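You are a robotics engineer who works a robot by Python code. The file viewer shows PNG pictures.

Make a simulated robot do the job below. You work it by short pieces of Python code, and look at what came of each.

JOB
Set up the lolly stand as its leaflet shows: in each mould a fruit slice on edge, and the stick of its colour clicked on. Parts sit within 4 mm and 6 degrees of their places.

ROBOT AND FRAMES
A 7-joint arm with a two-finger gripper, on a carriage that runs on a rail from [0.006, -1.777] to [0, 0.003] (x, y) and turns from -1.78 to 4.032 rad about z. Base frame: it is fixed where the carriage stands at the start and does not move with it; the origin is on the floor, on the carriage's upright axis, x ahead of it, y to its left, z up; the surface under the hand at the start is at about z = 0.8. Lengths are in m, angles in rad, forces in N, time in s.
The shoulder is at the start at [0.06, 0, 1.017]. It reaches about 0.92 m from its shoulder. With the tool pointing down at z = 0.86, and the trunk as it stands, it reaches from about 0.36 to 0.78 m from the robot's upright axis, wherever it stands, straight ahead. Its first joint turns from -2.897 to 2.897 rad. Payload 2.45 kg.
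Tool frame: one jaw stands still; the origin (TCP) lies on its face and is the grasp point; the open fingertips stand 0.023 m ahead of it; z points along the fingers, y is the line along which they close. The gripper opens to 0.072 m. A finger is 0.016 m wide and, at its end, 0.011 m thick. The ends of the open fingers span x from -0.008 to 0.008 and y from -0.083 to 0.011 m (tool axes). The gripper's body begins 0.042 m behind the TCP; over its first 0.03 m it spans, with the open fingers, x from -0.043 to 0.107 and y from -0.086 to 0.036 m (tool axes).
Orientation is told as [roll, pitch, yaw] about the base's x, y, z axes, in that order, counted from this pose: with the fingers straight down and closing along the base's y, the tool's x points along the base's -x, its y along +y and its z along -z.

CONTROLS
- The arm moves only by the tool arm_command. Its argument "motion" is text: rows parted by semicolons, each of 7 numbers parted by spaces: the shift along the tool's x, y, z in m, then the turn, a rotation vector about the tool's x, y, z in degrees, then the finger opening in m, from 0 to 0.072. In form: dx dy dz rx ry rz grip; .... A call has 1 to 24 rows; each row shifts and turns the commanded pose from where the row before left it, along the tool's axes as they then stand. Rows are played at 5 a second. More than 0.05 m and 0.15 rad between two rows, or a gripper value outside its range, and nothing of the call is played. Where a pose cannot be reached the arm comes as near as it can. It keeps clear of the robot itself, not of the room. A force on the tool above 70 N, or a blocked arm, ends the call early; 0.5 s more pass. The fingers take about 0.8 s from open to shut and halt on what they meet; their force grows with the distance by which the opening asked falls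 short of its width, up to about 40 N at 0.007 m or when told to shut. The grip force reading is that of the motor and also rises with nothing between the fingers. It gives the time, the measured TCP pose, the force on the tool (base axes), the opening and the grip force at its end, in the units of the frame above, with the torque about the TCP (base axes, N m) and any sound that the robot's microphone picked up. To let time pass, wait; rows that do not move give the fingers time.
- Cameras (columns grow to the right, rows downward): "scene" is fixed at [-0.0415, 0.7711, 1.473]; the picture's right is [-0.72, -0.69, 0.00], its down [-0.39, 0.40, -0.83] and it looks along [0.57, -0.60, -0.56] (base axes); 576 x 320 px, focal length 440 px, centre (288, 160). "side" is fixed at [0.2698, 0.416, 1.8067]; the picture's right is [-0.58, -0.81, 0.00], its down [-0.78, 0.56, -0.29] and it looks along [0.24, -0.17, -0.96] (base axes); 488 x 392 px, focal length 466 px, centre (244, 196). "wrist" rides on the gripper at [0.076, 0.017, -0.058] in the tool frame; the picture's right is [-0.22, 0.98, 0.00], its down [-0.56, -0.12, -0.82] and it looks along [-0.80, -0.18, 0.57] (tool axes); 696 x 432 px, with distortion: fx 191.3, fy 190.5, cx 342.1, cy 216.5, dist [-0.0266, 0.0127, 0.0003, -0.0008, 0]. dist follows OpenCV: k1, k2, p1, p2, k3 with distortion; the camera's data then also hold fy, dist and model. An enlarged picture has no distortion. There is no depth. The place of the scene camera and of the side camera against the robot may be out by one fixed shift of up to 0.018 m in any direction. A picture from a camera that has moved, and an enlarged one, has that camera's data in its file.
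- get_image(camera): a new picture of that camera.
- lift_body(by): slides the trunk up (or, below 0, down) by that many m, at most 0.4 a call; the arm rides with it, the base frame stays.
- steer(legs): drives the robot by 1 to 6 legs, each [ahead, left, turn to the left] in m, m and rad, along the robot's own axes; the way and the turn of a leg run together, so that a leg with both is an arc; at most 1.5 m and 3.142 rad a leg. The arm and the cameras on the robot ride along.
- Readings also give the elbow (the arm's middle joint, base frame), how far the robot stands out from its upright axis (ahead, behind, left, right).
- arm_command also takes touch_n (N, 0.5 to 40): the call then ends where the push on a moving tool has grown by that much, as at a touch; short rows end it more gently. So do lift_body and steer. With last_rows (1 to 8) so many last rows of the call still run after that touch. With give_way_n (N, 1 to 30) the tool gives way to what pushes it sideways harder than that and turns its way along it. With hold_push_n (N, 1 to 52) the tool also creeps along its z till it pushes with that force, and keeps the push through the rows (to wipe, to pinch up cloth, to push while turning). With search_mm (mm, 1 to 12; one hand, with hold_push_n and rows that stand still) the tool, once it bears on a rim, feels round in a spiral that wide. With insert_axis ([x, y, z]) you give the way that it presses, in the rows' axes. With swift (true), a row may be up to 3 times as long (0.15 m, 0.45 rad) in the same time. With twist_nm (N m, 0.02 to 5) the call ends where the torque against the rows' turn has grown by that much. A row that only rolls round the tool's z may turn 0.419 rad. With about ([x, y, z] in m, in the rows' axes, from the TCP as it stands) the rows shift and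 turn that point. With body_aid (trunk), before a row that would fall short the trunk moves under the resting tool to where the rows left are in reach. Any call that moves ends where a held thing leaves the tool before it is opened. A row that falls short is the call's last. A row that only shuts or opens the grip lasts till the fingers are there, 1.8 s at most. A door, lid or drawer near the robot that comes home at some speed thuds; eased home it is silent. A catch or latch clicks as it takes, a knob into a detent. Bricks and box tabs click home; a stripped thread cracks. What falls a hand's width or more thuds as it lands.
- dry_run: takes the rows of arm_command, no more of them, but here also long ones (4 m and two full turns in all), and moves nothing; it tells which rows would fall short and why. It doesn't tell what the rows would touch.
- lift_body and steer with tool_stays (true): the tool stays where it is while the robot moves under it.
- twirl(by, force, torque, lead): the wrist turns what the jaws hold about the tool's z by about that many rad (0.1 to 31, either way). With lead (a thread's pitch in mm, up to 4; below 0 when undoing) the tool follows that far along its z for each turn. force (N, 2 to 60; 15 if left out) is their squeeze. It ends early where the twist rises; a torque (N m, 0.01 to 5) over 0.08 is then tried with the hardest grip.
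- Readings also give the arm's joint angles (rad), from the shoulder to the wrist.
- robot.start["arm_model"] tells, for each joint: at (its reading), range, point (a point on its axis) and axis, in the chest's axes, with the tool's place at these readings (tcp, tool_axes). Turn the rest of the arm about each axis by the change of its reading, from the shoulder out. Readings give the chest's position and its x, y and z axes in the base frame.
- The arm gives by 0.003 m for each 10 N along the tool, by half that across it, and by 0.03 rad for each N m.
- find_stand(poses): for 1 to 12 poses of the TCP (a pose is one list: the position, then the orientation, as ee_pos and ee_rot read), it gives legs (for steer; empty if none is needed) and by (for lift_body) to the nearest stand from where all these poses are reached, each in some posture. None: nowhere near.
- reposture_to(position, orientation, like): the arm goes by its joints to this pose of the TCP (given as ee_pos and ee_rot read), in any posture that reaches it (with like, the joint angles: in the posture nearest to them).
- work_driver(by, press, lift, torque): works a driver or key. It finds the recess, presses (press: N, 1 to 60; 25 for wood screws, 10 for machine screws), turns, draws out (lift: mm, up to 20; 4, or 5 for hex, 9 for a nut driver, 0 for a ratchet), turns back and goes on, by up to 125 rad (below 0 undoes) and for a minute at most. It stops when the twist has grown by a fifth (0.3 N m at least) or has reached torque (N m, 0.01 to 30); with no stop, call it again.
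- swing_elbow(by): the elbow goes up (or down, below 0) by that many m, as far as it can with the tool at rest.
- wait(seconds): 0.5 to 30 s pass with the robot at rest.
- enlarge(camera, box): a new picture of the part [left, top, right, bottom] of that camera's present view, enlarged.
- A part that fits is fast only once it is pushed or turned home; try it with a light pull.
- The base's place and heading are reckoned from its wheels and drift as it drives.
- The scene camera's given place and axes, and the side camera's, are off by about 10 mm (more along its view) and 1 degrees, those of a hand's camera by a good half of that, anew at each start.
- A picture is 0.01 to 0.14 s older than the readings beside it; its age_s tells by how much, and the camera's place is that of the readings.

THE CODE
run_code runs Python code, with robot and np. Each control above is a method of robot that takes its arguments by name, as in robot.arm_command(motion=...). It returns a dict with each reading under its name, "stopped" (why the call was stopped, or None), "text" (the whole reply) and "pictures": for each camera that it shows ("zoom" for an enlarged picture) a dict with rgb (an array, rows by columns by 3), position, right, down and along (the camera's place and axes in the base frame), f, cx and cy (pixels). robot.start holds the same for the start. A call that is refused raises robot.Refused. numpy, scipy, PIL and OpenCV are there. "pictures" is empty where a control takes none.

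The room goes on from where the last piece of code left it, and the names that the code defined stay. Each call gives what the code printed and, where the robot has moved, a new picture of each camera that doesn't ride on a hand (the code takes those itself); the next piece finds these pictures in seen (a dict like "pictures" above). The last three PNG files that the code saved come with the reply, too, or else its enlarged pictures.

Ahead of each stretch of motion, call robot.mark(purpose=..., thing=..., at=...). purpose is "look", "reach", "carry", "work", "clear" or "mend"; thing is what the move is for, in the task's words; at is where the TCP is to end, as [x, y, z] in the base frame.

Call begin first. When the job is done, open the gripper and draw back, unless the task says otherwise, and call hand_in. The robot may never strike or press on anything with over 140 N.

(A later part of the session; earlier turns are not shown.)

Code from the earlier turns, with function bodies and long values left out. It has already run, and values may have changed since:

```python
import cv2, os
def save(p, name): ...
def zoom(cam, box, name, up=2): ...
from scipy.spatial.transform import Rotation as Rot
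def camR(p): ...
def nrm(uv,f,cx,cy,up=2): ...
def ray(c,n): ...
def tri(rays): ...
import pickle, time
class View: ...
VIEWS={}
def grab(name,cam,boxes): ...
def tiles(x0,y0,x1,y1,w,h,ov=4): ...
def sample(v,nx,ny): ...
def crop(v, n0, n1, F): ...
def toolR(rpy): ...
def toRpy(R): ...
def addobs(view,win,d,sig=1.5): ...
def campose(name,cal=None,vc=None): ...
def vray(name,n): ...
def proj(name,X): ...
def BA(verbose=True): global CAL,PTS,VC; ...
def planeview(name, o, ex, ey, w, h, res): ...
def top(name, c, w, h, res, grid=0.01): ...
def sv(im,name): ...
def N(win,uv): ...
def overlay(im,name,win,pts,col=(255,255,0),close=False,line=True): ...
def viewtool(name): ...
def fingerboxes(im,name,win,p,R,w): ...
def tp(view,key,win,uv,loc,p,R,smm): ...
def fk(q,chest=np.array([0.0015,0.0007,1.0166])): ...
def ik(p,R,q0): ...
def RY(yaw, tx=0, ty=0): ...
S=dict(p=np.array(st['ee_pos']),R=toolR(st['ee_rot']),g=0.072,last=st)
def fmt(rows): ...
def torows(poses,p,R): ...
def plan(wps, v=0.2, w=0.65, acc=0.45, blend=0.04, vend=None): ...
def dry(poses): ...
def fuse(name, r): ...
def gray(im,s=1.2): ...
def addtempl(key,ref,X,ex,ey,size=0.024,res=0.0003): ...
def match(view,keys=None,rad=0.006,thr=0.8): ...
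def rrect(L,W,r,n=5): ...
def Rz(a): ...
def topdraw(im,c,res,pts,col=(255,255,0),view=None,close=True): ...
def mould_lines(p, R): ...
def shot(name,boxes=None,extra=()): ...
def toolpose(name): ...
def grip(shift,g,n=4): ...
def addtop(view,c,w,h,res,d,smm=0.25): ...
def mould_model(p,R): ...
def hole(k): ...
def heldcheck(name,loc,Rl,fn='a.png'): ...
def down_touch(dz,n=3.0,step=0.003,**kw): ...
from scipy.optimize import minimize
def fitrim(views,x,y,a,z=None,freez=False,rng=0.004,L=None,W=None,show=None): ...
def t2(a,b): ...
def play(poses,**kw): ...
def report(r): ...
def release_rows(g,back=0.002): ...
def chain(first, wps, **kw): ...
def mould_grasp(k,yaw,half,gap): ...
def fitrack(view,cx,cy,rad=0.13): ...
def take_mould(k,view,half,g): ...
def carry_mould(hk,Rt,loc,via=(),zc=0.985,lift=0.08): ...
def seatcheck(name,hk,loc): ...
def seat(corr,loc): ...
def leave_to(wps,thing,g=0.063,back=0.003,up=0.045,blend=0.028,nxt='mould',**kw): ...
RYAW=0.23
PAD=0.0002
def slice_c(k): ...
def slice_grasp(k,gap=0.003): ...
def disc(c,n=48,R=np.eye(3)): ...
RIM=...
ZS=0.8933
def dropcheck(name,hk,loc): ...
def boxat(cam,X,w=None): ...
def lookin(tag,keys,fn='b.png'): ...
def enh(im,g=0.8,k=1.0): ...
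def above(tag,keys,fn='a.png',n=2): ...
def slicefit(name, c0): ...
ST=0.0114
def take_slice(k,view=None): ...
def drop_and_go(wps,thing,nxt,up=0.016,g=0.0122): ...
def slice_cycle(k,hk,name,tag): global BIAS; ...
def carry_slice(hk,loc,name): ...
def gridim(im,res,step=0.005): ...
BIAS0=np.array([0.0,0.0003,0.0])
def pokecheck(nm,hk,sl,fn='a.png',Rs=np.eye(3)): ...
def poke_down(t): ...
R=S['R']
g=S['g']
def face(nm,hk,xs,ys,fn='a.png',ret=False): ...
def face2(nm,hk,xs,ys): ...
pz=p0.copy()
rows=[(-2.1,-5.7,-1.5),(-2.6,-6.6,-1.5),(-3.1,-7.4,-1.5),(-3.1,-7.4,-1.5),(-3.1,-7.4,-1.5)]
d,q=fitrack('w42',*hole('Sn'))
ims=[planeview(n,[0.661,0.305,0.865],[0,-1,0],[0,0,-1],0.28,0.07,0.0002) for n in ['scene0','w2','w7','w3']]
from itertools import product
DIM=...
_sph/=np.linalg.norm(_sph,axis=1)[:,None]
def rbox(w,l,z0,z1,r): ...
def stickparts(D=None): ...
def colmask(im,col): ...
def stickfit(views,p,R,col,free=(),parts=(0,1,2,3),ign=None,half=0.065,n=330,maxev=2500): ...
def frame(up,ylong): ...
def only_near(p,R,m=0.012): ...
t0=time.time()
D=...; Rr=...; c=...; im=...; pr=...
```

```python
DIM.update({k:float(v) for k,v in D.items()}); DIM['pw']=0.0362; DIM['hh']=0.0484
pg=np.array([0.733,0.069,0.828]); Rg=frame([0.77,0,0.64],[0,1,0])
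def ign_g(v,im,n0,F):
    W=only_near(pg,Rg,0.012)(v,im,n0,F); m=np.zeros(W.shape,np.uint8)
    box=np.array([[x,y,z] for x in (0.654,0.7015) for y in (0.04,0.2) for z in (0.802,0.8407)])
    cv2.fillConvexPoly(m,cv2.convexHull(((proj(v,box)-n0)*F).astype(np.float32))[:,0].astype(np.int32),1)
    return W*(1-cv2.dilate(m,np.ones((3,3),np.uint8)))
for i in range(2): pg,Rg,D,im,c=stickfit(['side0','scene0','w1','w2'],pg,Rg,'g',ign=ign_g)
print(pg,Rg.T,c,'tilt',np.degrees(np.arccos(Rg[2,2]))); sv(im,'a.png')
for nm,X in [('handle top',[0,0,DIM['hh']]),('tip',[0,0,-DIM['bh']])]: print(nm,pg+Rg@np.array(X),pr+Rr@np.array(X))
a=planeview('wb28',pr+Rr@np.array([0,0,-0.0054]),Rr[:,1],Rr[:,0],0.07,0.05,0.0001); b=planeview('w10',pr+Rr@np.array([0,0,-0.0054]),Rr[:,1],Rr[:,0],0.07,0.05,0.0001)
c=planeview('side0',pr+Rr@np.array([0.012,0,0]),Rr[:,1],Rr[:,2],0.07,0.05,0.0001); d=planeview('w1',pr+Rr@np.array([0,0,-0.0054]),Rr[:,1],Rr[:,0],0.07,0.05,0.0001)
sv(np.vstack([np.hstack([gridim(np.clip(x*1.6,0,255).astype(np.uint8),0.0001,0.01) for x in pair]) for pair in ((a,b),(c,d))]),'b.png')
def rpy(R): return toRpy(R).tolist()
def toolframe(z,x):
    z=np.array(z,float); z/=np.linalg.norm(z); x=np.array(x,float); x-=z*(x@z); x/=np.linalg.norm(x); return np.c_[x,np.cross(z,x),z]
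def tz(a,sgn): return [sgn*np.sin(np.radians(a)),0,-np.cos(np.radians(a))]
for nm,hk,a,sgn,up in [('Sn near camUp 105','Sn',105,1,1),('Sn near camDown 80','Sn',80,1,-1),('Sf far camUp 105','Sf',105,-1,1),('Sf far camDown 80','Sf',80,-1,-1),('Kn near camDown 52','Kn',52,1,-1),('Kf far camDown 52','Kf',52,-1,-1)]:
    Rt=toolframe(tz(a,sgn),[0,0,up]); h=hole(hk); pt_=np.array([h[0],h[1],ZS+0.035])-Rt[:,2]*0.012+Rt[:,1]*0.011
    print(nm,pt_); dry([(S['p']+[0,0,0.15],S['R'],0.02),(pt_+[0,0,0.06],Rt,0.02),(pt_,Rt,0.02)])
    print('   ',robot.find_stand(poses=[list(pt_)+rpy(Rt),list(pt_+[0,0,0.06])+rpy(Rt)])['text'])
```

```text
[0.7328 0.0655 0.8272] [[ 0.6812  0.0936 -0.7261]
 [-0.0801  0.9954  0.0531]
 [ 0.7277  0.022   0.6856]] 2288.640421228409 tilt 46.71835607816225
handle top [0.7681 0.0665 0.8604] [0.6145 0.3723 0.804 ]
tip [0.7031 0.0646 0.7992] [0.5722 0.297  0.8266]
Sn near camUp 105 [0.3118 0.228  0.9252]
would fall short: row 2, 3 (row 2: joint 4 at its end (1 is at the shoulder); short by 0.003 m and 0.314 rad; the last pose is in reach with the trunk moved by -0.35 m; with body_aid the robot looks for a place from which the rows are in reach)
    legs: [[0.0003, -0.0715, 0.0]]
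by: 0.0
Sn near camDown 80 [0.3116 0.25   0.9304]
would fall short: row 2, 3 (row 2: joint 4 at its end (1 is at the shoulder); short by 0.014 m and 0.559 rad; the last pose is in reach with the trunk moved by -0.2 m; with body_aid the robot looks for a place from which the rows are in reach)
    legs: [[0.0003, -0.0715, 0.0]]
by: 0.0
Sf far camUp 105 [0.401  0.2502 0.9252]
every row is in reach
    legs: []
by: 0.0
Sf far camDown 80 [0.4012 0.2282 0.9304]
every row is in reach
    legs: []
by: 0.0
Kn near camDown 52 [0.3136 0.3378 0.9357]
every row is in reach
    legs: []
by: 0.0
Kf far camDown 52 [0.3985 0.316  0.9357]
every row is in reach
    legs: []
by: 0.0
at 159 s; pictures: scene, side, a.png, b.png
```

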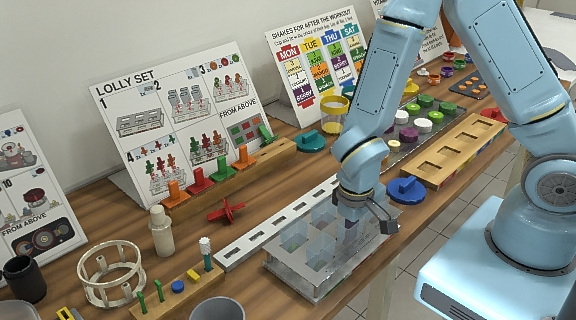

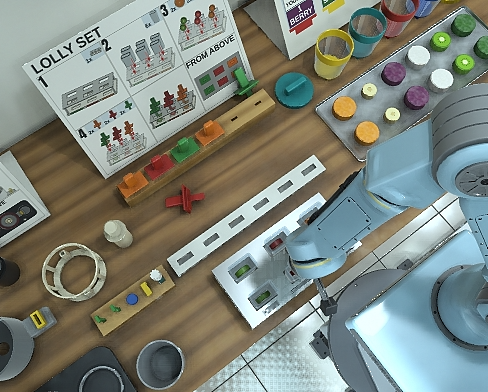

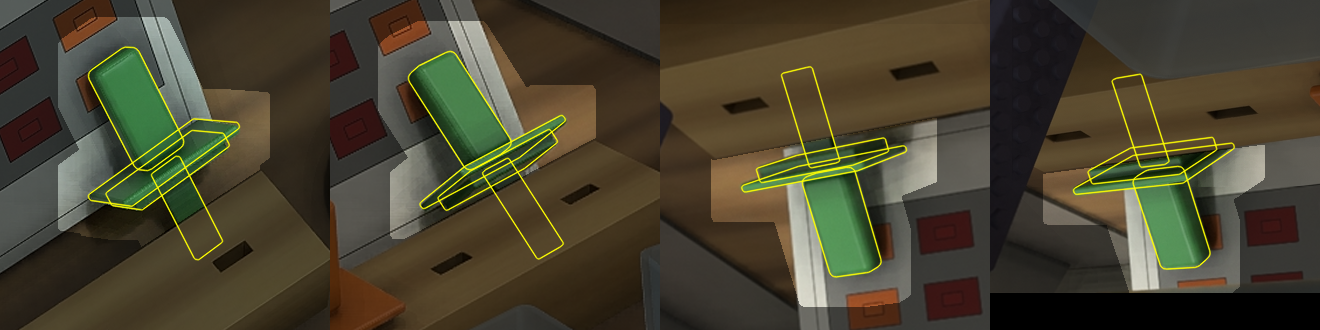

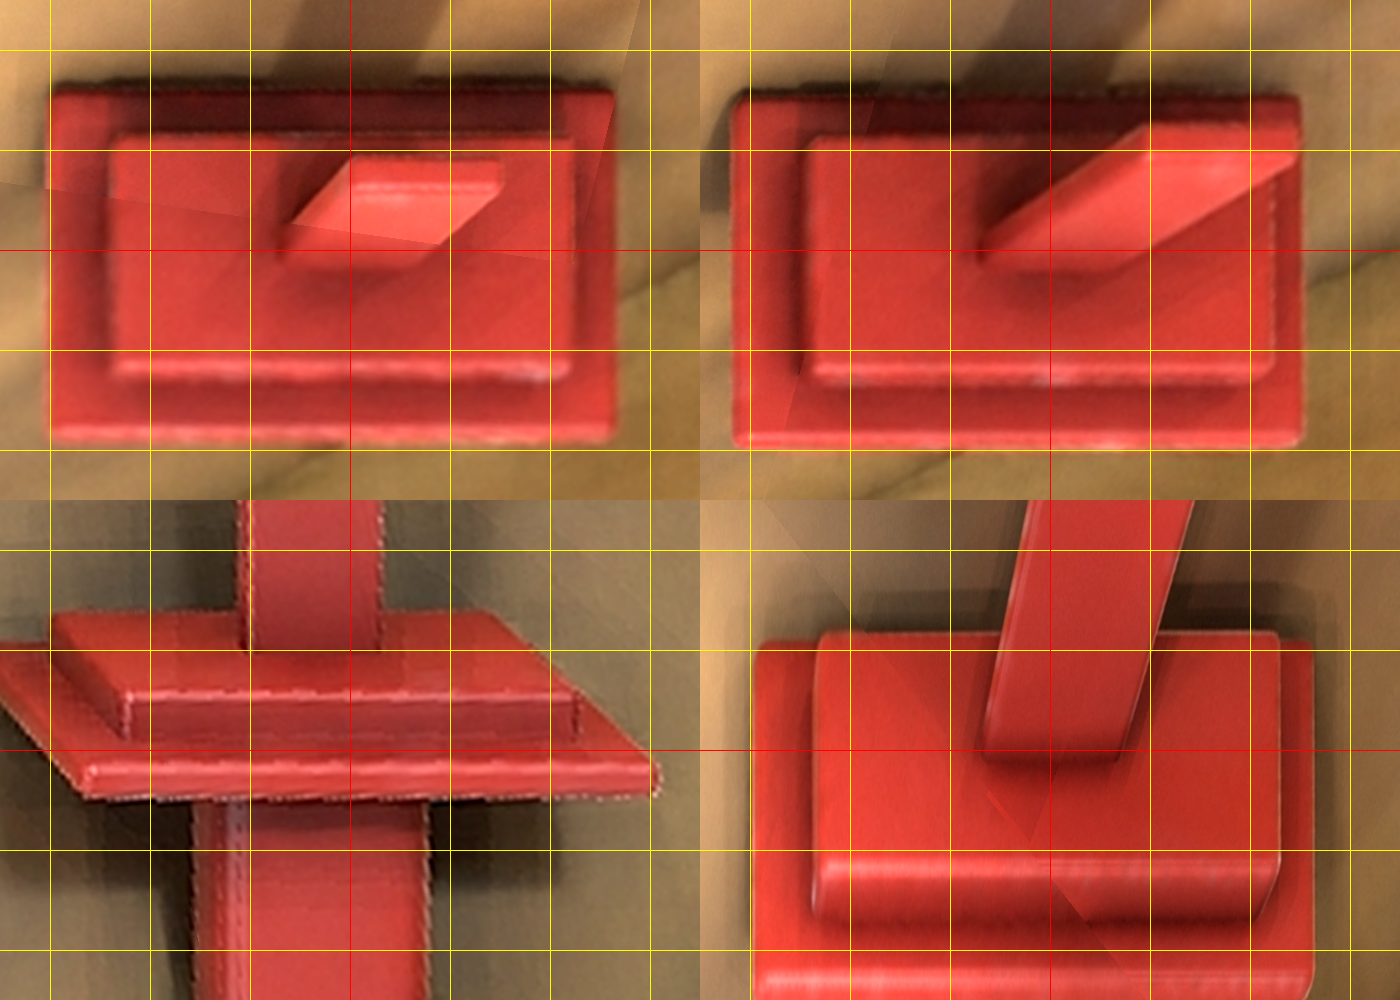

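```python
DIM.update(gl=0.046,gw=0.0243,gh=0.005,pl=0.0578)
ZH=0.8460
ST_H={'o1':0.4079,'r1':0.3409,'g1':0.2738,'o2':0.2068}
def stick_home(k): y=ST_H[k]; return np.array([0.6772-0.0035*(y-0.3),y,ZH])
HW2=DIM['hl']/2
def stick_grasp(k,tilt=0,gap=0.003):
    R=RY(RYAW,0,-tilt); s=np.sin(np.radians(tilt)); c=stick_home(k)
    z=ZH+0.003+0.0025+0.008*s+0.023*np.cos(np.radians(tilt))
    return np.array([c[0]-0.003*s,c[1],z])+R[:,1]*(HW2+PAD+gap),R
gp,R=stick_grasp('o1',14)
p1=S['p'].copy()
robot.mark(purpose='clear',thing='strawberry slice',at=[p1[0]+0.001,p1[1]+0.004,0.94])
path=chain([(p1+[0.0005,0.0005,0.004],S['R'],S['g'])],[(p1+[0.002,0.006,0.05],),(p1+[0.002,0.006,0.085],),(gp+[-0.012,0,0.065],R,0.034),(gp,)],blend=0.025)
for q in path[:8]: print(q[0],round(q[2],4))
d=dry(path[:24])
if 'every row' in d['text']:
    k=4; play(path[:k]) if False else None
    robot.mark(purpose='reach',thing='orange stick',at=gp.tolist())
    r=play(path)
    shot('w43',tiles(116,0,580,290,232,144,10),extra=tiles(230,100,440,260,116,72,8))
    def showstick(nm,p,R,fn='a.png',win=((-0.75,-0.75),900),end=(0.55,0.35),extra=None):
        im=crop(VIEWS[nm],win[0],end,win[1])
        for P_ in stickparts():
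            uv=(proj(nm,P_@R.T+p)-win[0])*win[1]; cv2.polylines(im,[np.round((cv2.convexHull(uv.astype(np.float32))[:,0]-.5)*16).astype(np.int32)],True,(0,255,255),1,cv2.LINE_AA,4)
        for l in (extra or []): overlay(im,nm,win,l,(255,255,0),True)
        sv(im,fn)
    showstick('w43',stick_home('o1'),Rz(RYAW)); p,Rt=toolpose('w43'); print(p-S['p'],Rt.T@(stick_home('o1')-p))
    above('43',['Sn','Sf','Kn','Of'],'b.png')
```

```text
[0.3224 0.2296 0.8706] 0.001
[0.3227 0.2306 0.879 ] 0.001
[0.3235 0.2335 0.9039] 0.001
[0.3246 0.2355 0.9407] 0.0011
[0.3487 0.2487 0.9508] 0.0034
[0.3823 0.2672 0.9497] 0.0067
[0.416  0.2857 0.9487] 0.0099
[0.4497 0.3042 0.9476] 0.0132
every row is in reach
t 162.9 pos [0.6773 0.4227 0.8761] rpy [ -0.2 -14.    0.1] err mm [1.3 0.8 0.3] deg [-0.22  0.02 -0.17] F [-0.2, -1.0, 0.3] T [0.01, -0.02, -0.01] w 0.0336 0.1 q [-0.5, 1.24, 0.46, 0.7, -1.02, 1.31, 0.51]
[0.0011 0.001  0.0005] [ 0.0077 -0.0149  0.0293]
at 163 s; pictures: scene, side, a.png, b.png
```

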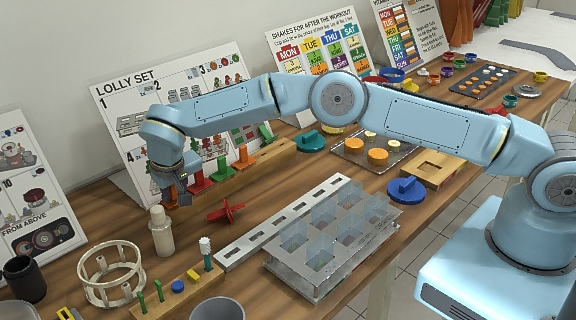

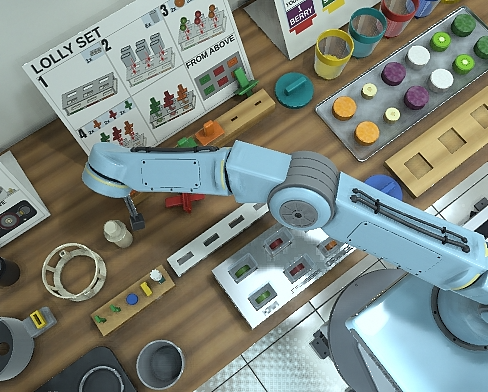

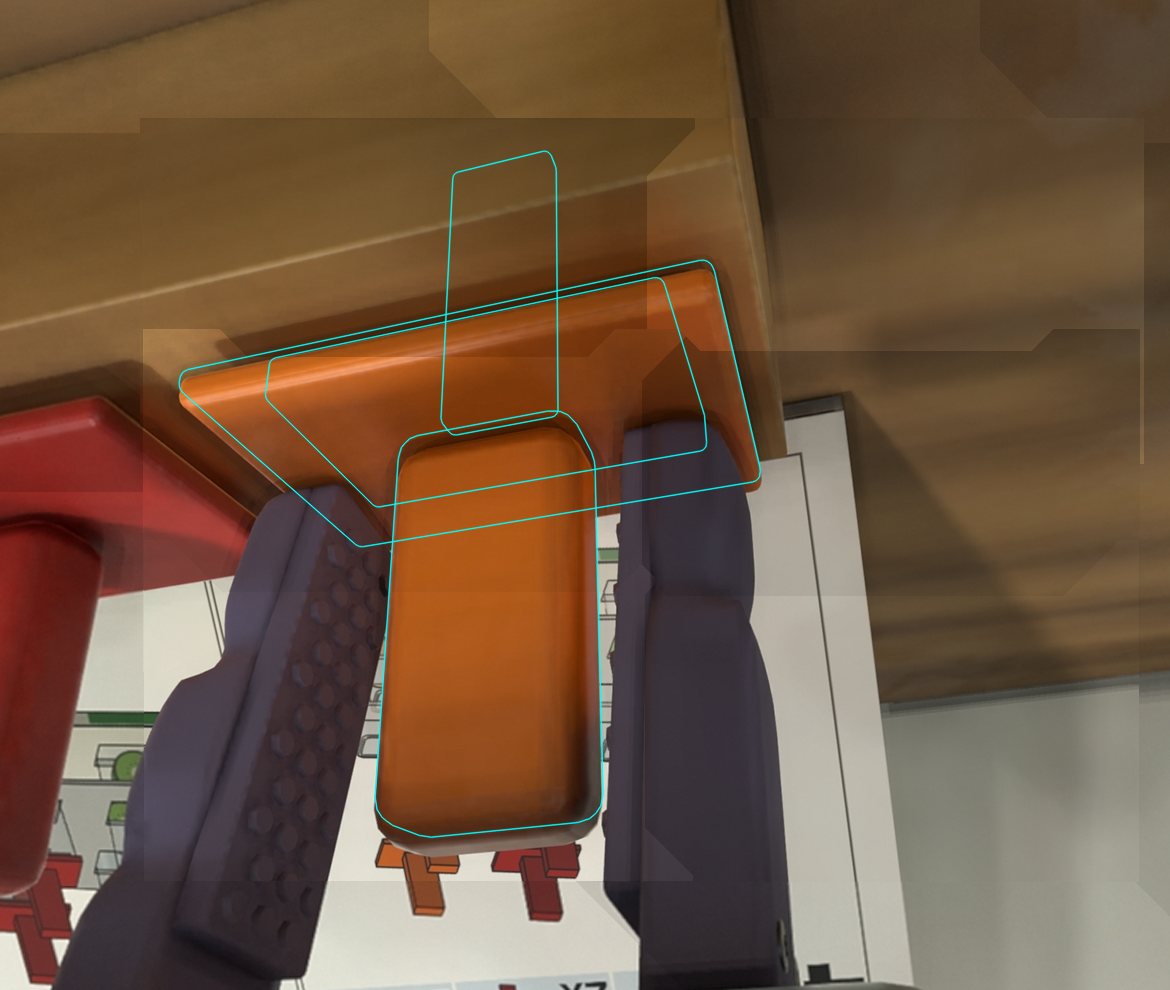

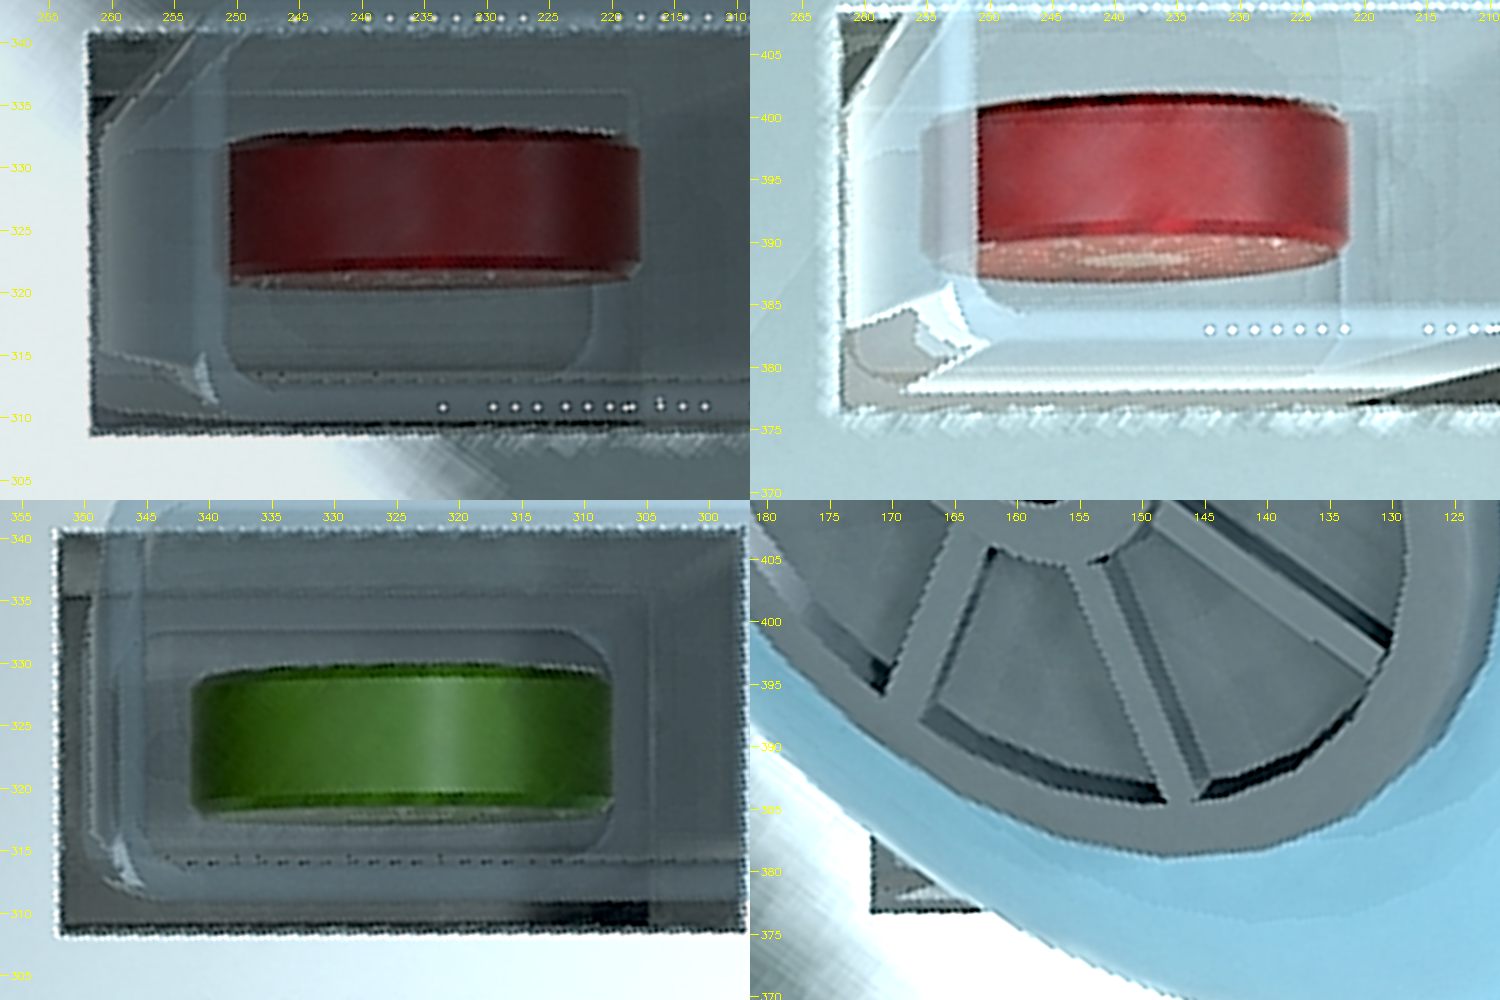

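```python
def take_stick(k,view,dz=0.0008):
    p,Rt=toolpose(view); loc=Rt.T@(stick_home(k)+[0,0,dz]-p); Rl=S['R'].T@Rz(RYAW)
    sh=np.array([0,loc[1]+HW2+PAD,0]); r=grip(sh,0.015); return loc-sh,Rl
def carry_stick(hk,loc,Rl,name,zc=0.956,pull=0.047,inward=0.0,hover=0.011,via=()):
    o=RIM[hk]; Rt=Rz((o[2]+RYAW)/2)@Rl.T; tgt=np.array([o[0],o[1],ZS])-Rt@loc-BIAS0
    robot.mark(purpose='carry',thing=name,at=tgt.tolist()); p=S['p'].copy(); dzc=tgt[2]-ZS
    path=plan([(p+[0,0,pull],),((p[0]-0.05,p[1]-inward,zc+dzc),)]+list(via)+[((tgt[0],tgt[1],zc+dzc+0.004),Rt),(tgt+[0,0,hover],)],blend=0.018)
    d=robot.dry_run(motion=fmt(torows(path[:24],S['p'],S['R']))); assert 'every row' in d['text'],d['text']
    return play(path)
def stickcheck(tag,hk,loc,Rl,fixed=('scene',)):
    nm='w'+tag; shot(nm,tiles(116,0,580,290,232,144,10),extra=tiles(230,100,440,260,116,72,8))
    p,Rt=toolpose(nm); d,q=fitrack(nm,*hole(hk)); o=RIM[hk]; rc=np.array([o[0]+d[0],o[1]+d[1],ZS]); ps=p+Rt@loc
    showstick(nm,ps,Rt@Rl,extra=mould_lines(rc,Rz(o[2]))); print('rack',d,q,'stick - rim mm',(ps-rc)*1000)
    grab('sc'+tag,'scene',[boxat('scene',ps+[0,0,-0.005])]); n=proj('sc'+tag,ps+[0,0,-0.005])
    showstick('sc'+tag,ps-[d[0],d[1],0],Rt@Rl,'b.png',(n-0.058,7000),n+0.058,extra=mould_lines(np.array([o[0],o[1],ZS]),Rz(o[2])))
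    return ps,Rt@Rl,rc
BIAS0=np.array([0.0004,0.0003,0.0003])
loc,Rl=take_stick('o1','w43'); print(loc)
if S['last']['width']>0.018:
    r=carry_stick('On',loc,Rl,'orange stick',inward=0.03)
    ps,Rs,rc=stickcheck('44','On',loc,Rl)
```

```text
t 164.2 pos [0.6755 0.4185 0.8743] rpy [ -0.2 -14.    0.1] err mm [-0.6  0.5 -1.5] deg [-0.17  0.02 -0.16] F [-0.6, 0.7, 0.4] T [-0.03, -0.01, -0.02] w 0.0208 37.0 q [-0.49, 1.23, 0.46, 0.73, -1.02, 1.29, 0.52]
    mean force: [-0.41, 0.06, 0.2]
[ 0.0075 -0.011   0.0285]
Traceback (most recent call last):
  File "code73", line 21, in <module>
    r=carry_stick('On',loc,Rl,'orange stick',inward=0.03)
  File "code73", line 9, in carry_stick
    d=robot.dry_run(motion=fmt(torows(path[:24],S['p'],S['R']))); assert 'every row' in d['text'],d['text']
                                                                         ^^^^^^^^^^^^^^^^^^^^^^^^
AssertionError: would fall short: row 17 (row 17: joint 4 at its end (1 is at the shoulder); short by 0.006 m and 0.0 rad; the last pose is in reach with the trunk moved by -0.05 m; with body_aid the robot looks for a place from which the rows are in reach)
at 164 s; pictures: scene, side
```

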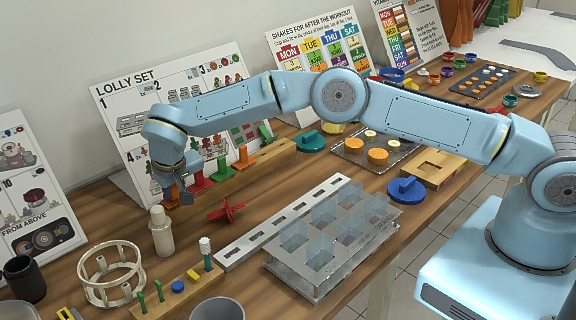

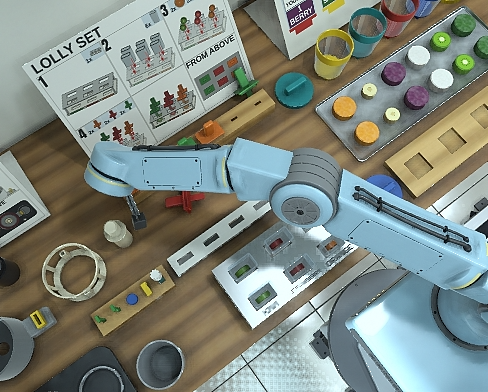

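```python
r=carry_stick('Of',loc,Rl,'orange stick',inward=0.03)
ps,Rs,rc=stickcheck('44','Of',loc,Rl)
```

```text
t 167.8 pos [0.3906 0.163  0.9322] rpy [ -0.2 -14.    0.1] err mm [ 0.3  1.  -1.3] deg [-0.17  0.02 -0.16] F [-0.2, -0.2, -1.2] T [0.01, 0.01, -0.04] w 0.0208 37.1 q [-0.13, 0.35, 0.46, 2.41, -1.06, 0.4, 1.34]
rack [ 0.0008 -0.0006] (np.float32(6.5), np.float32(4.7)) stick - rim mm [-0.9046  1.24   10.2337]
at 168 s; pictures: scene, side, a.png, b.png
```

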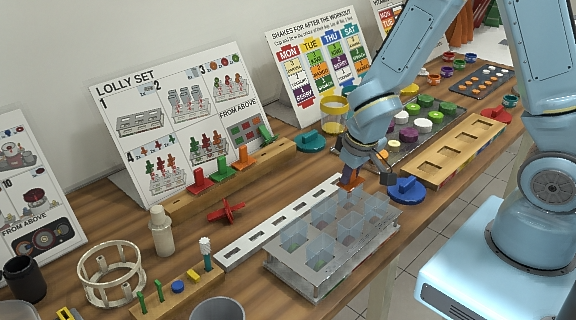

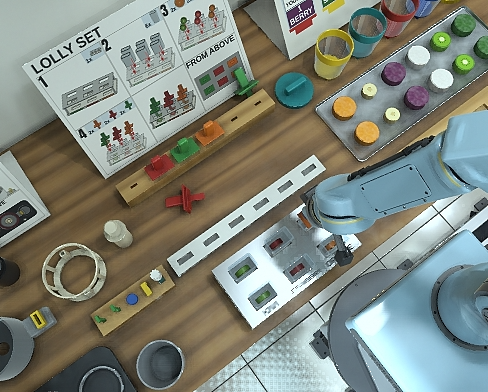

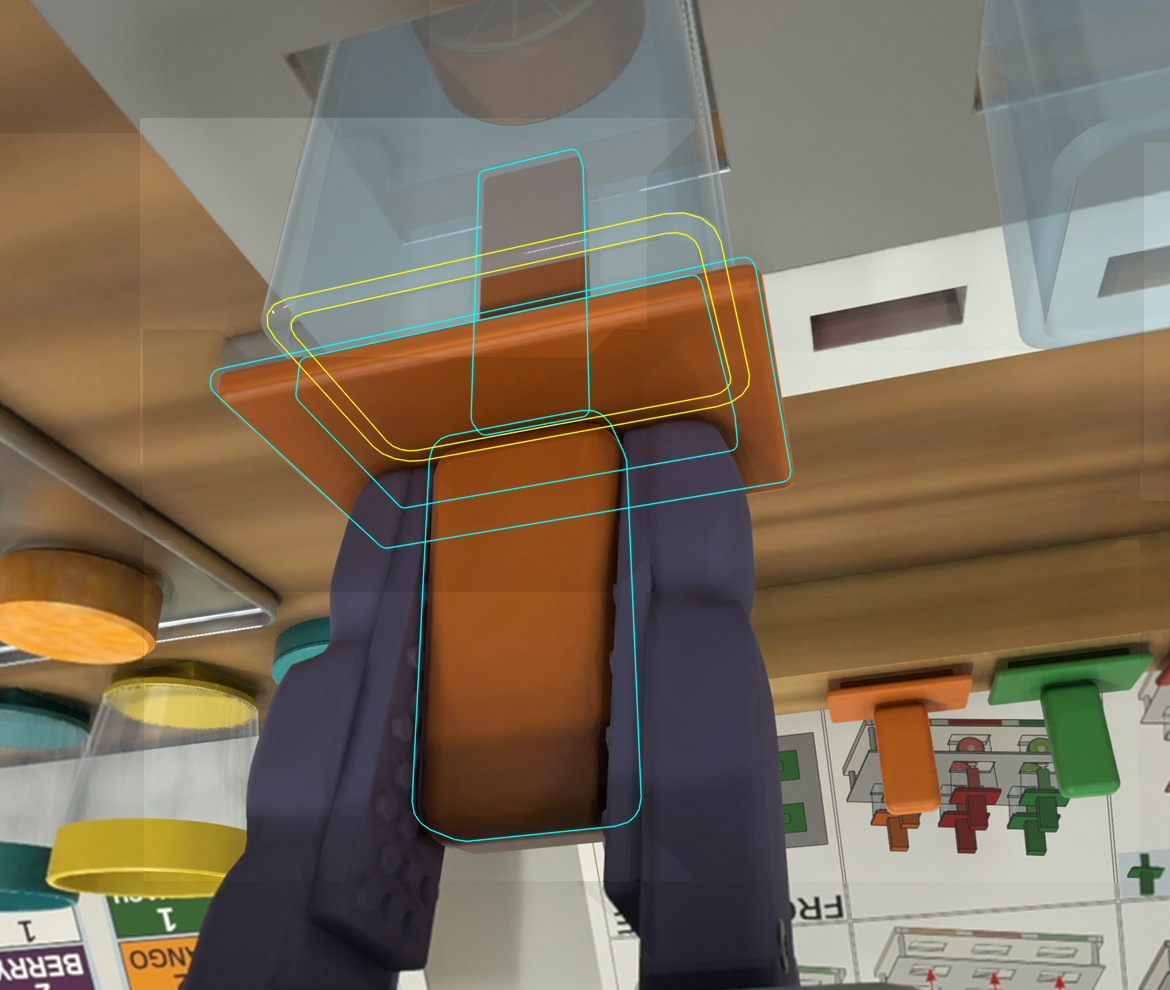

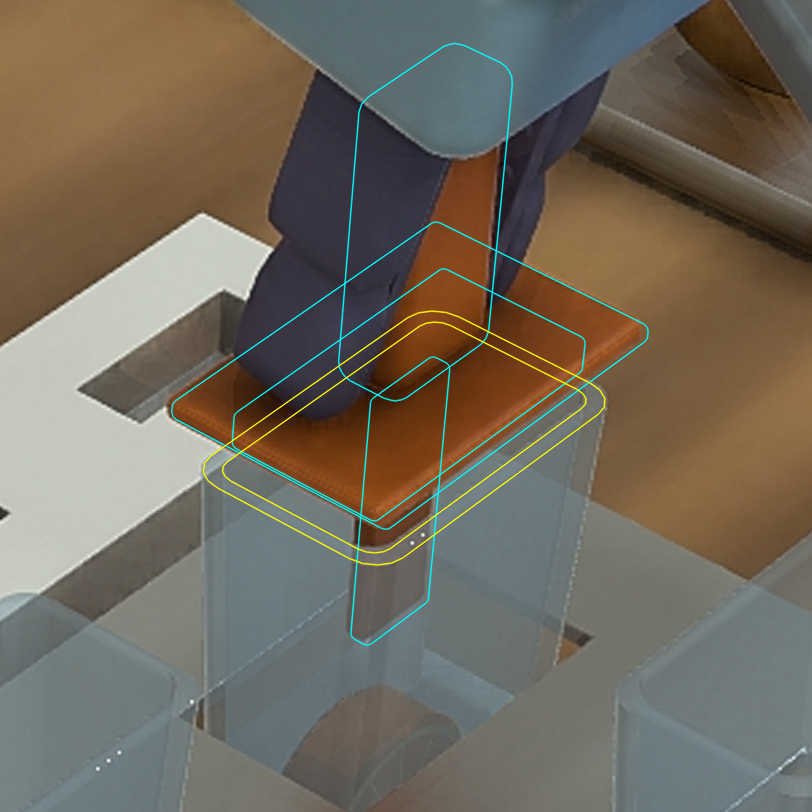

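```python
def insert(corr,loc,first=0.003,total=0.0135,n=4.0):
    p0=S['p'].copy(); d=np.array([corr[0],corr[1],0]); zs=np.r_[0.001,np.arange(first,total+1e-6,0.0015)]
    r=play([(p0+d*min(1,(i+1)/2)+[0,0,-z],S['R'],S['g']) for i,z in enumerate(zs)],touch_n=n)
    print('plate over rim mm',((np.array(r['ee_pos'])+S['R']@loc)[2]-ZS)*1000); return r
r=insert([0.0008,-0.0011],loc)
print(r['text'])
```

```text
t 169.8 pos [0.3903 0.1619 0.923 ] rpy [ -0.2 -14.    0.1] err mm [-0.8  1.   0. ] deg [-0.17  0.02 -0.16] F [-0.2, -0.9, -0.2] T [-0.02, -0.01, -0.02] w 0.0208 37.5 q [-0.16, 0.37, 0.42, 2.41, -1.11, 0.37, 1.4]
    heard: snap
    stopped in row 8: the force on the tool changed by as much as was asked; the commanded pose now lies on the row's line, as far along as the tool got
plate over rim mm 0.23460036069966606
time_s: 169.8
ee_pos: [0.3903, 0.1619, 0.923]
ee_rot: [-0.003, -0.244, 0.002]
contact_force: [-0.2, -0.9, -0.2]
wrist_torque: [-0.02, -0.01, -0.02]
width: 0.0208
finger_force: 37.5
joint angles: [-0.161, 0.368, 0.417, 2.414, -1.112, 0.374, 1.403]
elbow: [0.2361, 0.0462, 1.3831]
joints allow a turn about the tool's z of: [5.236, -4.538]
trunk travel left (down, up): [-0.5, 0.09]
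robot x, y, heading: [-0.0033, 0.0003, -0.004]
stands out: [0.421, 0.228, 0.229, 1.988]
chest position: [0.0011, 0.0006, 1.0178]
chest axes: [[1.0, 0.0, 0.0], [0.0, 1.0, 0.0], [0.0, 0.0, 1.0]]
heard: snap
stopped in row 8: the force on the tool changed by as much as was asked; the commanded pose now lies on the row's line, as far along as the tool got
at 170 s; pictures: scene, side
```

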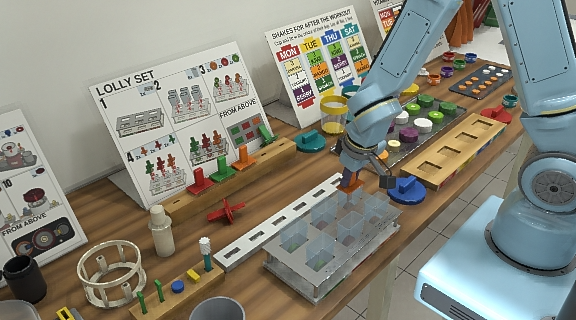

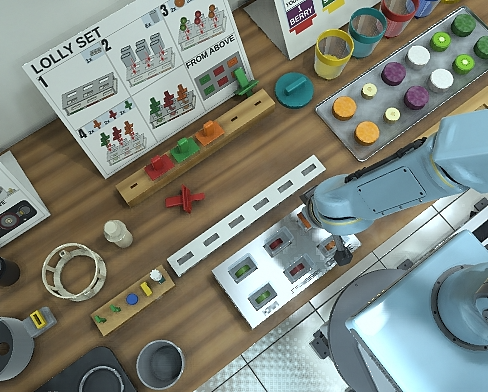

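```python
def pulltest(tag,hk,thing,lift=0.003):
    o=RIM[hk]; c=np.array([o[0],o[1],0.885])
    grab('sp0'+tag,'scene',[boxat('scene',c)]); shot('wp0'+tag,tiles(250,60,440,200,116,72,8))
    p0=S['p'].copy(); robot.mark(purpose='work',thing=thing,at=(p0+[0,0,lift]).tolist())
    r=play([(p0+[0,0,z],S['R'],S['g']) for z in (lift/2,lift)])
    grab('sp1'+tag,'scene',[boxat('scene',c)]); shot('wp1'+tag,tiles(250,60,440,200,116,72,8))
    n=proj('sp0'+tag,c); a=[enh(crop(VIEWS[v+tag],n-0.05,n+0.05,6000),0.9) for v in ('sp0','sp1')]
    b=[crop(VIEWS[v+tag],(-0.5,-0.8),(0.5,-0.1),600) for v in ('wp0','wp1')]
    w=min(a[0].shape[1],b[0].shape[1])
    sv(np.vstack([np.hstack([x[:,:w] for x in a]),np.hstack([x[:,:w] for x in b])]),'a.png'); return r
r=pulltest('45','Of','orange stick')
```

```text
t 170.5 pos [0.391  0.1622 0.9272] rpy [ -0.2 -13.9   0.1] err mm [-0.1  1.3  1.2] deg [-0.22  0.13 -0.17] F [-1.3, 0.3, -0.8] T [0.0, 0.09, -0.02] w 0.0208 37.5 q [-0.14, 0.36, 0.44, 2.41, -1.09, 0.39, 1.37]
at 171 s; pictures: scene, side, a.png
```

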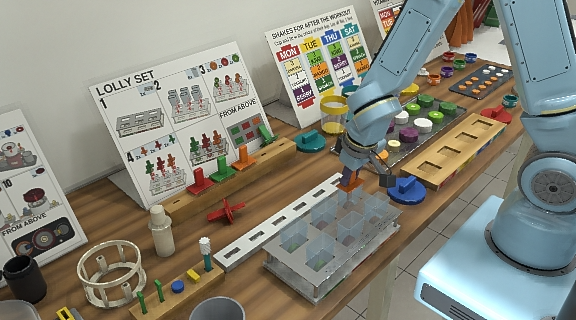

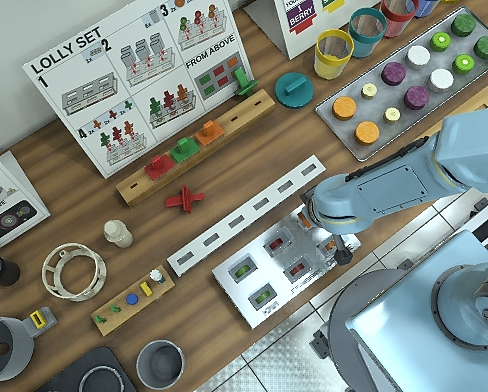

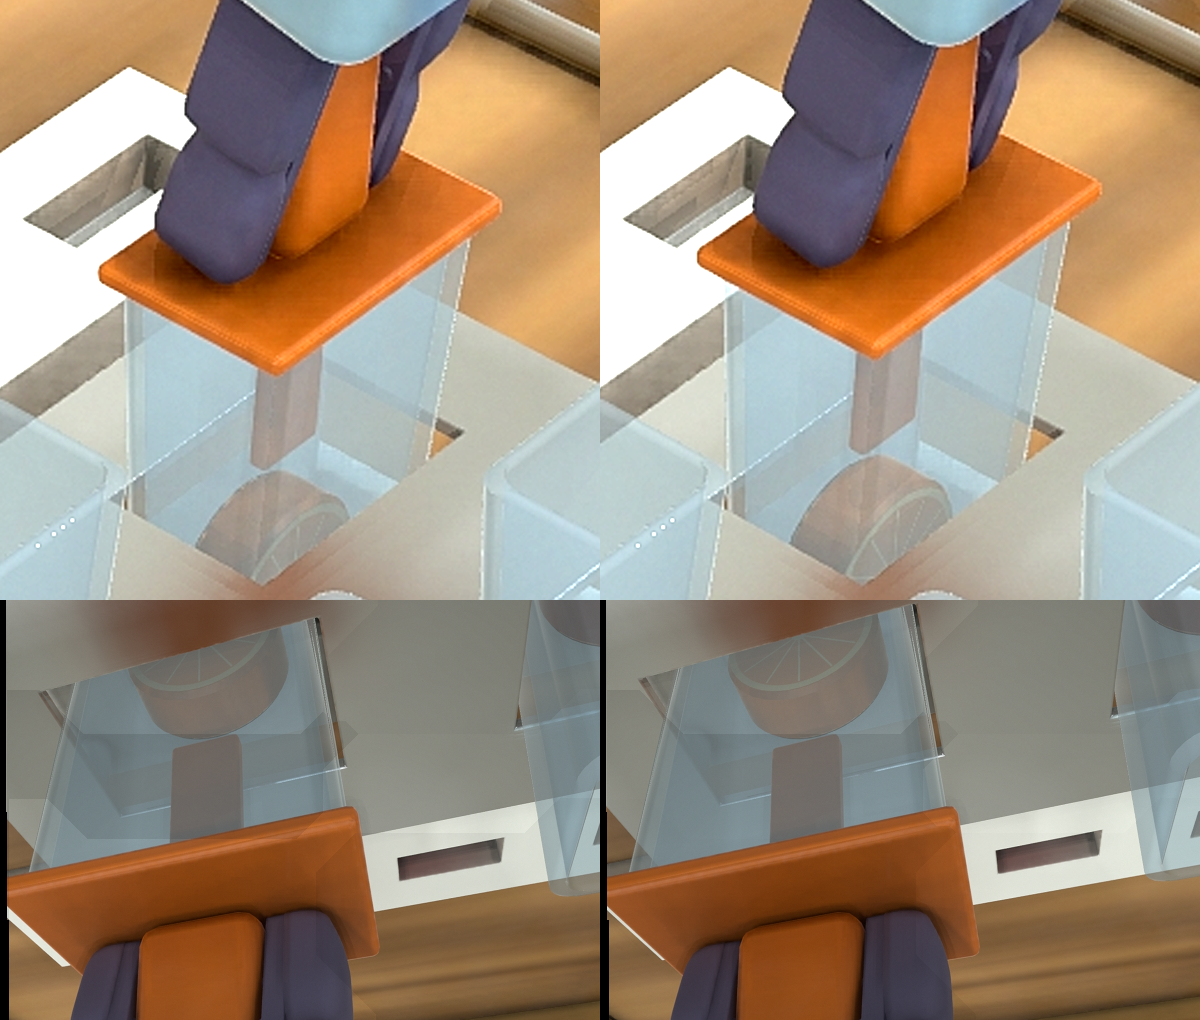

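```python
def setdown(shift=(0,0),lift=0.003):
    p0=S['p'].copy(); d=np.array([shift[0],shift[1],0])
    return play([(p0+d+[0,0,-z],S['R'],S['g']) for z in (0.0012,0.0024,0.0034,0.0044,0.0054)],touch_n=2.5)
def to_stick(k,thing,nxt,tag):
    gp,R=stick_grasp(k); gp=gp-BIAS0
    r=leave_to([(gp+[0,0,0.085],R,0.034),(gp,)],thing,g=0.032,up=0.068,nxt=nxt,blend=0.025)
    nm='w'+tag; shot(nm,tiles(116,0,580,290,232,144,10),extra=tiles(230,100,440,260,116,72,8))
    showstick(nm,stick_home(k)+[0.0003,0,0.0008],Rz(RYAW)); p,Rt=toolpose(nm); print(p-S['p'],Rt.T@(stick_home(k)-p))
r=setdown()
if r['stopped'] and S['p'][2]<0.9245:
    to_stick('o2','orange stick','orange stick','46')
    above('46',['Sn','On'],'b.png')
```

```text
t 172.1 pos [0.3911 0.1629 0.9237] rpy [ -0.2 -14.    0.1] err mm [-0.  2.  0.] deg [-0.17  0.02 -0.16] F [-0.1, 0.0, 0.3] T [-0.01, 0.05, 0.01] w 0.0208 37.2 q [-0.16, 0.37, 0.41, 2.41, -1.11, 0.37, 1.4]
    stopped in row 5: the force on the tool changed by as much as was asked; the commanded pose now lies on the row's line, as far along as the tool got
t 172.7 pos [0.3911 0.163  0.9237] rpy [ -0.2 -14.    0.1] err mm [-0.   2.1  0. ] deg [-0.17  0.02 -0.16] F [0.2, -0.1, 1.2] T [-0.01, -0.02, 0.01] w 0.0316 0.1 q [-0.16, 0.37, 0.41, 2.41, -1.11, 0.37, 1.4]
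    mean force: [0.44, 0.11, 0.19]
t 176.3 pos [0.6768 0.2215 0.8743] rpy [-0.2 -0.1  0.6] err mm [-0.3  1.   0.1] deg [-0.23 -0.12  0.34] F [0.1, 0.3, 1.7] T [0.02, -0.04, 0.04] w 0.0339 0.0 q [-0.09, 1.07, 0.55, 1.14, -0.9, 1.26, 0.3]
[-0.0002  0.0014  0.0003] [-0.0005 -0.0151  0.0285]
at 176 s; pictures: scene, side, a.png, b.png
```

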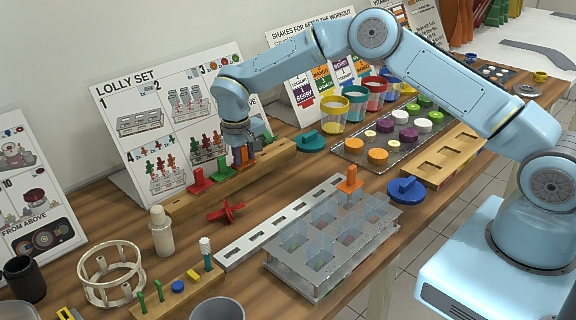

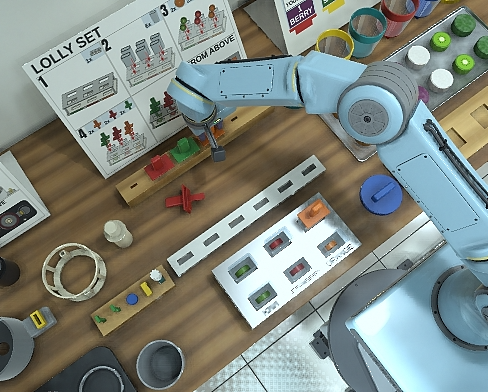

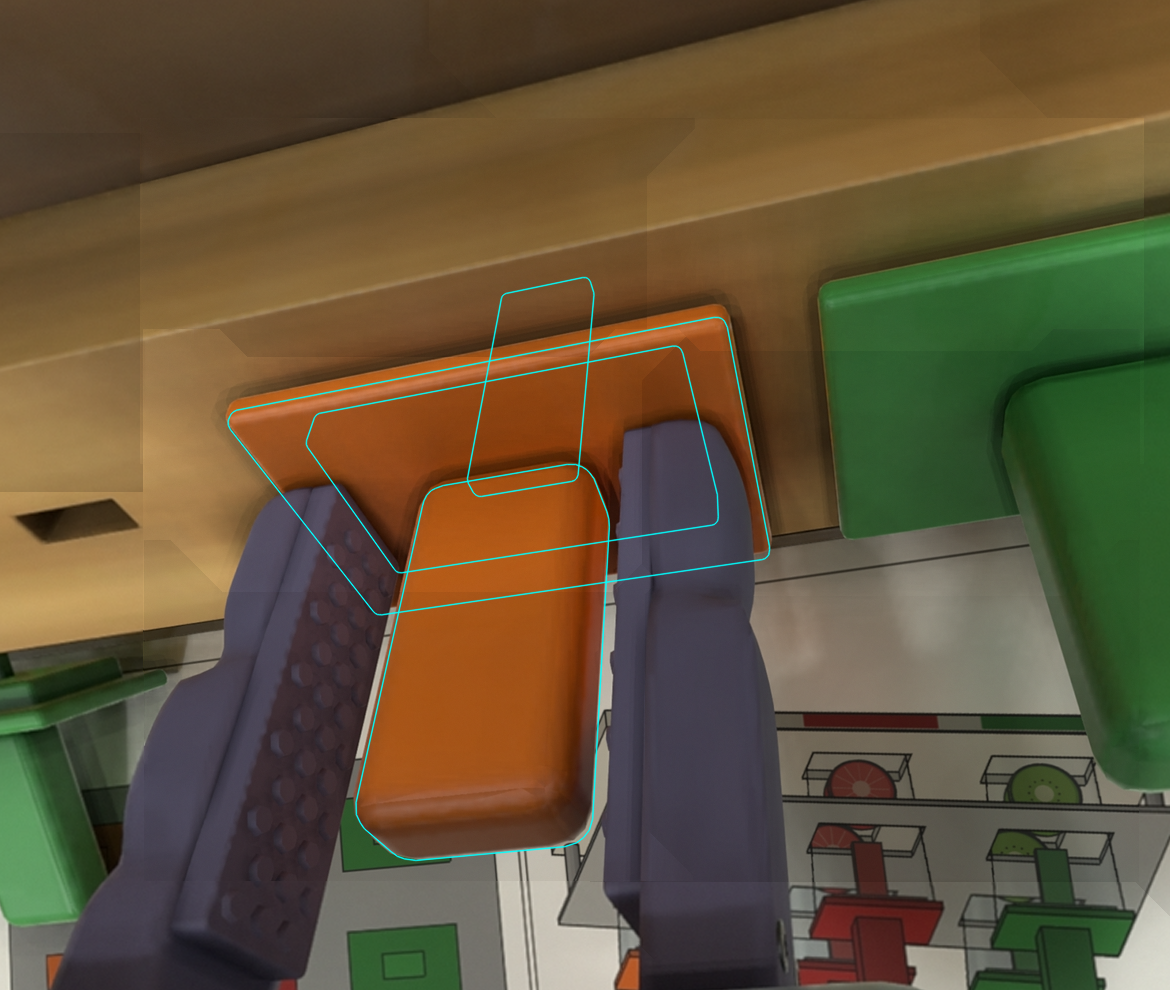

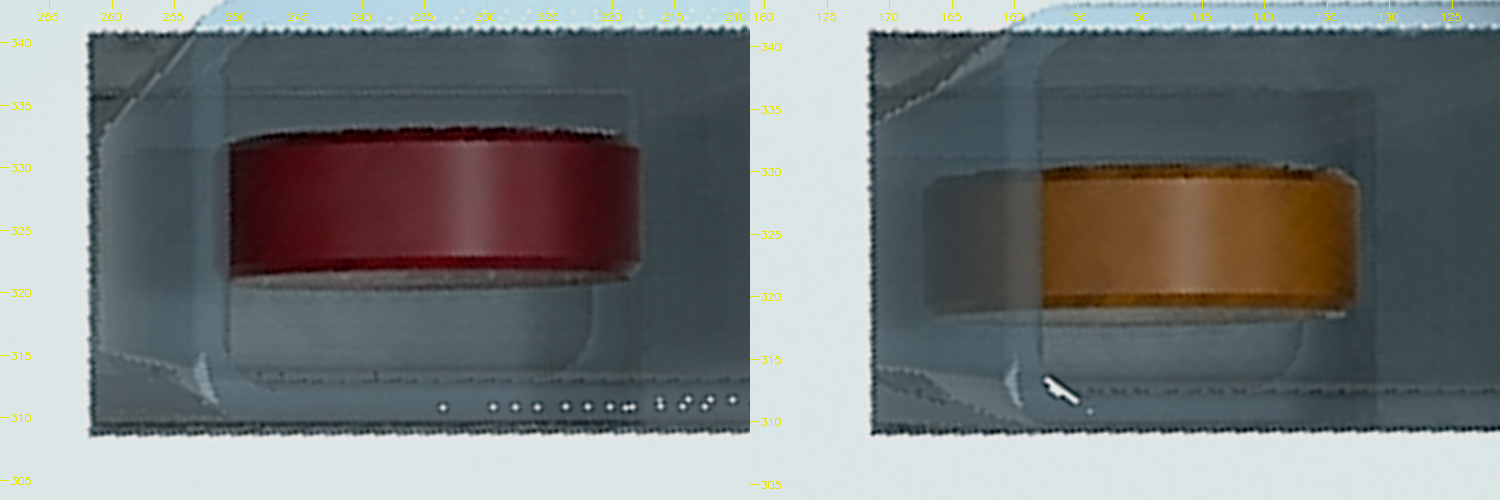

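```python
BIAS0=np.array([0.0002,0.0010,0.0002])
loc,Rl=take_stick('o2','w46',dz=0.0); loc[1]=-0.0106; print(loc)
if S['last']['width']>0.018:
    r=carry_stick('On',loc,Rl,'orange stick',zc=0.958,via=[((0.45,0.183,1.028),)],) if False else None
    o=RIM['On']; Rt=Rz((o[2]+RYAW)/2)@Rl.T; tgt=np.array([o[0],o[1],ZS])-Rt@loc-BIAS0; p=S['p'].copy()
    robot.mark(purpose='carry',thing='orange stick',at=tgt.tolist())
    path=plan([(p+[0,0,0.055],),((0.46,0.182,1.027),),((tgt[0],tgt[1],1.027),Rt),(tgt+[0,0,0.011],)],blend=0.022)
    d=dry(path[:24])
    if 'every row' in d['text']:
        r=play(path); ps,Rs,rc=stickcheck('47','On',loc,Rl)
```

```text
t 177.7 pos [0.6775 0.2156 0.8747] rpy [-0.1  0.1  0.1] err mm [ 0.4 -0.8  0.5] deg [-0.11  0.06 -0.17] F [-0.4, -0.5, 0.6] T [0.0, -0.01, -0.04] w 0.0207 37.6 q [-0.08, 1.07, 0.55, 1.15, -0.9, 1.25, 0.31]
    mean force: [-0.15, 0.02, 0.11]
[-0.0005 -0.0106  0.0285]
every row is in reach
t 181.5 pos [0.3223 0.1613 0.933 ] rpy [ 0.  -0.3  0.6] err mm [0.2 0.5 0.4] deg [ 0.   -0.29  0.07] F [-0.4, -0.1, 0.0] T [-0.01, 0.04, 0.03] w 0.0207 37.6 q [0.03, 0.33, 0.68, 2.47, -0.62, 0.53, 0.92]
rack [0.0005 0.0011] (np.float32(3.9), np.float32(2.2)) stick - rim mm [-0.1507 -0.8753 11.5641]
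at 181 s; pictures: scene, side, a.png, b.png
```

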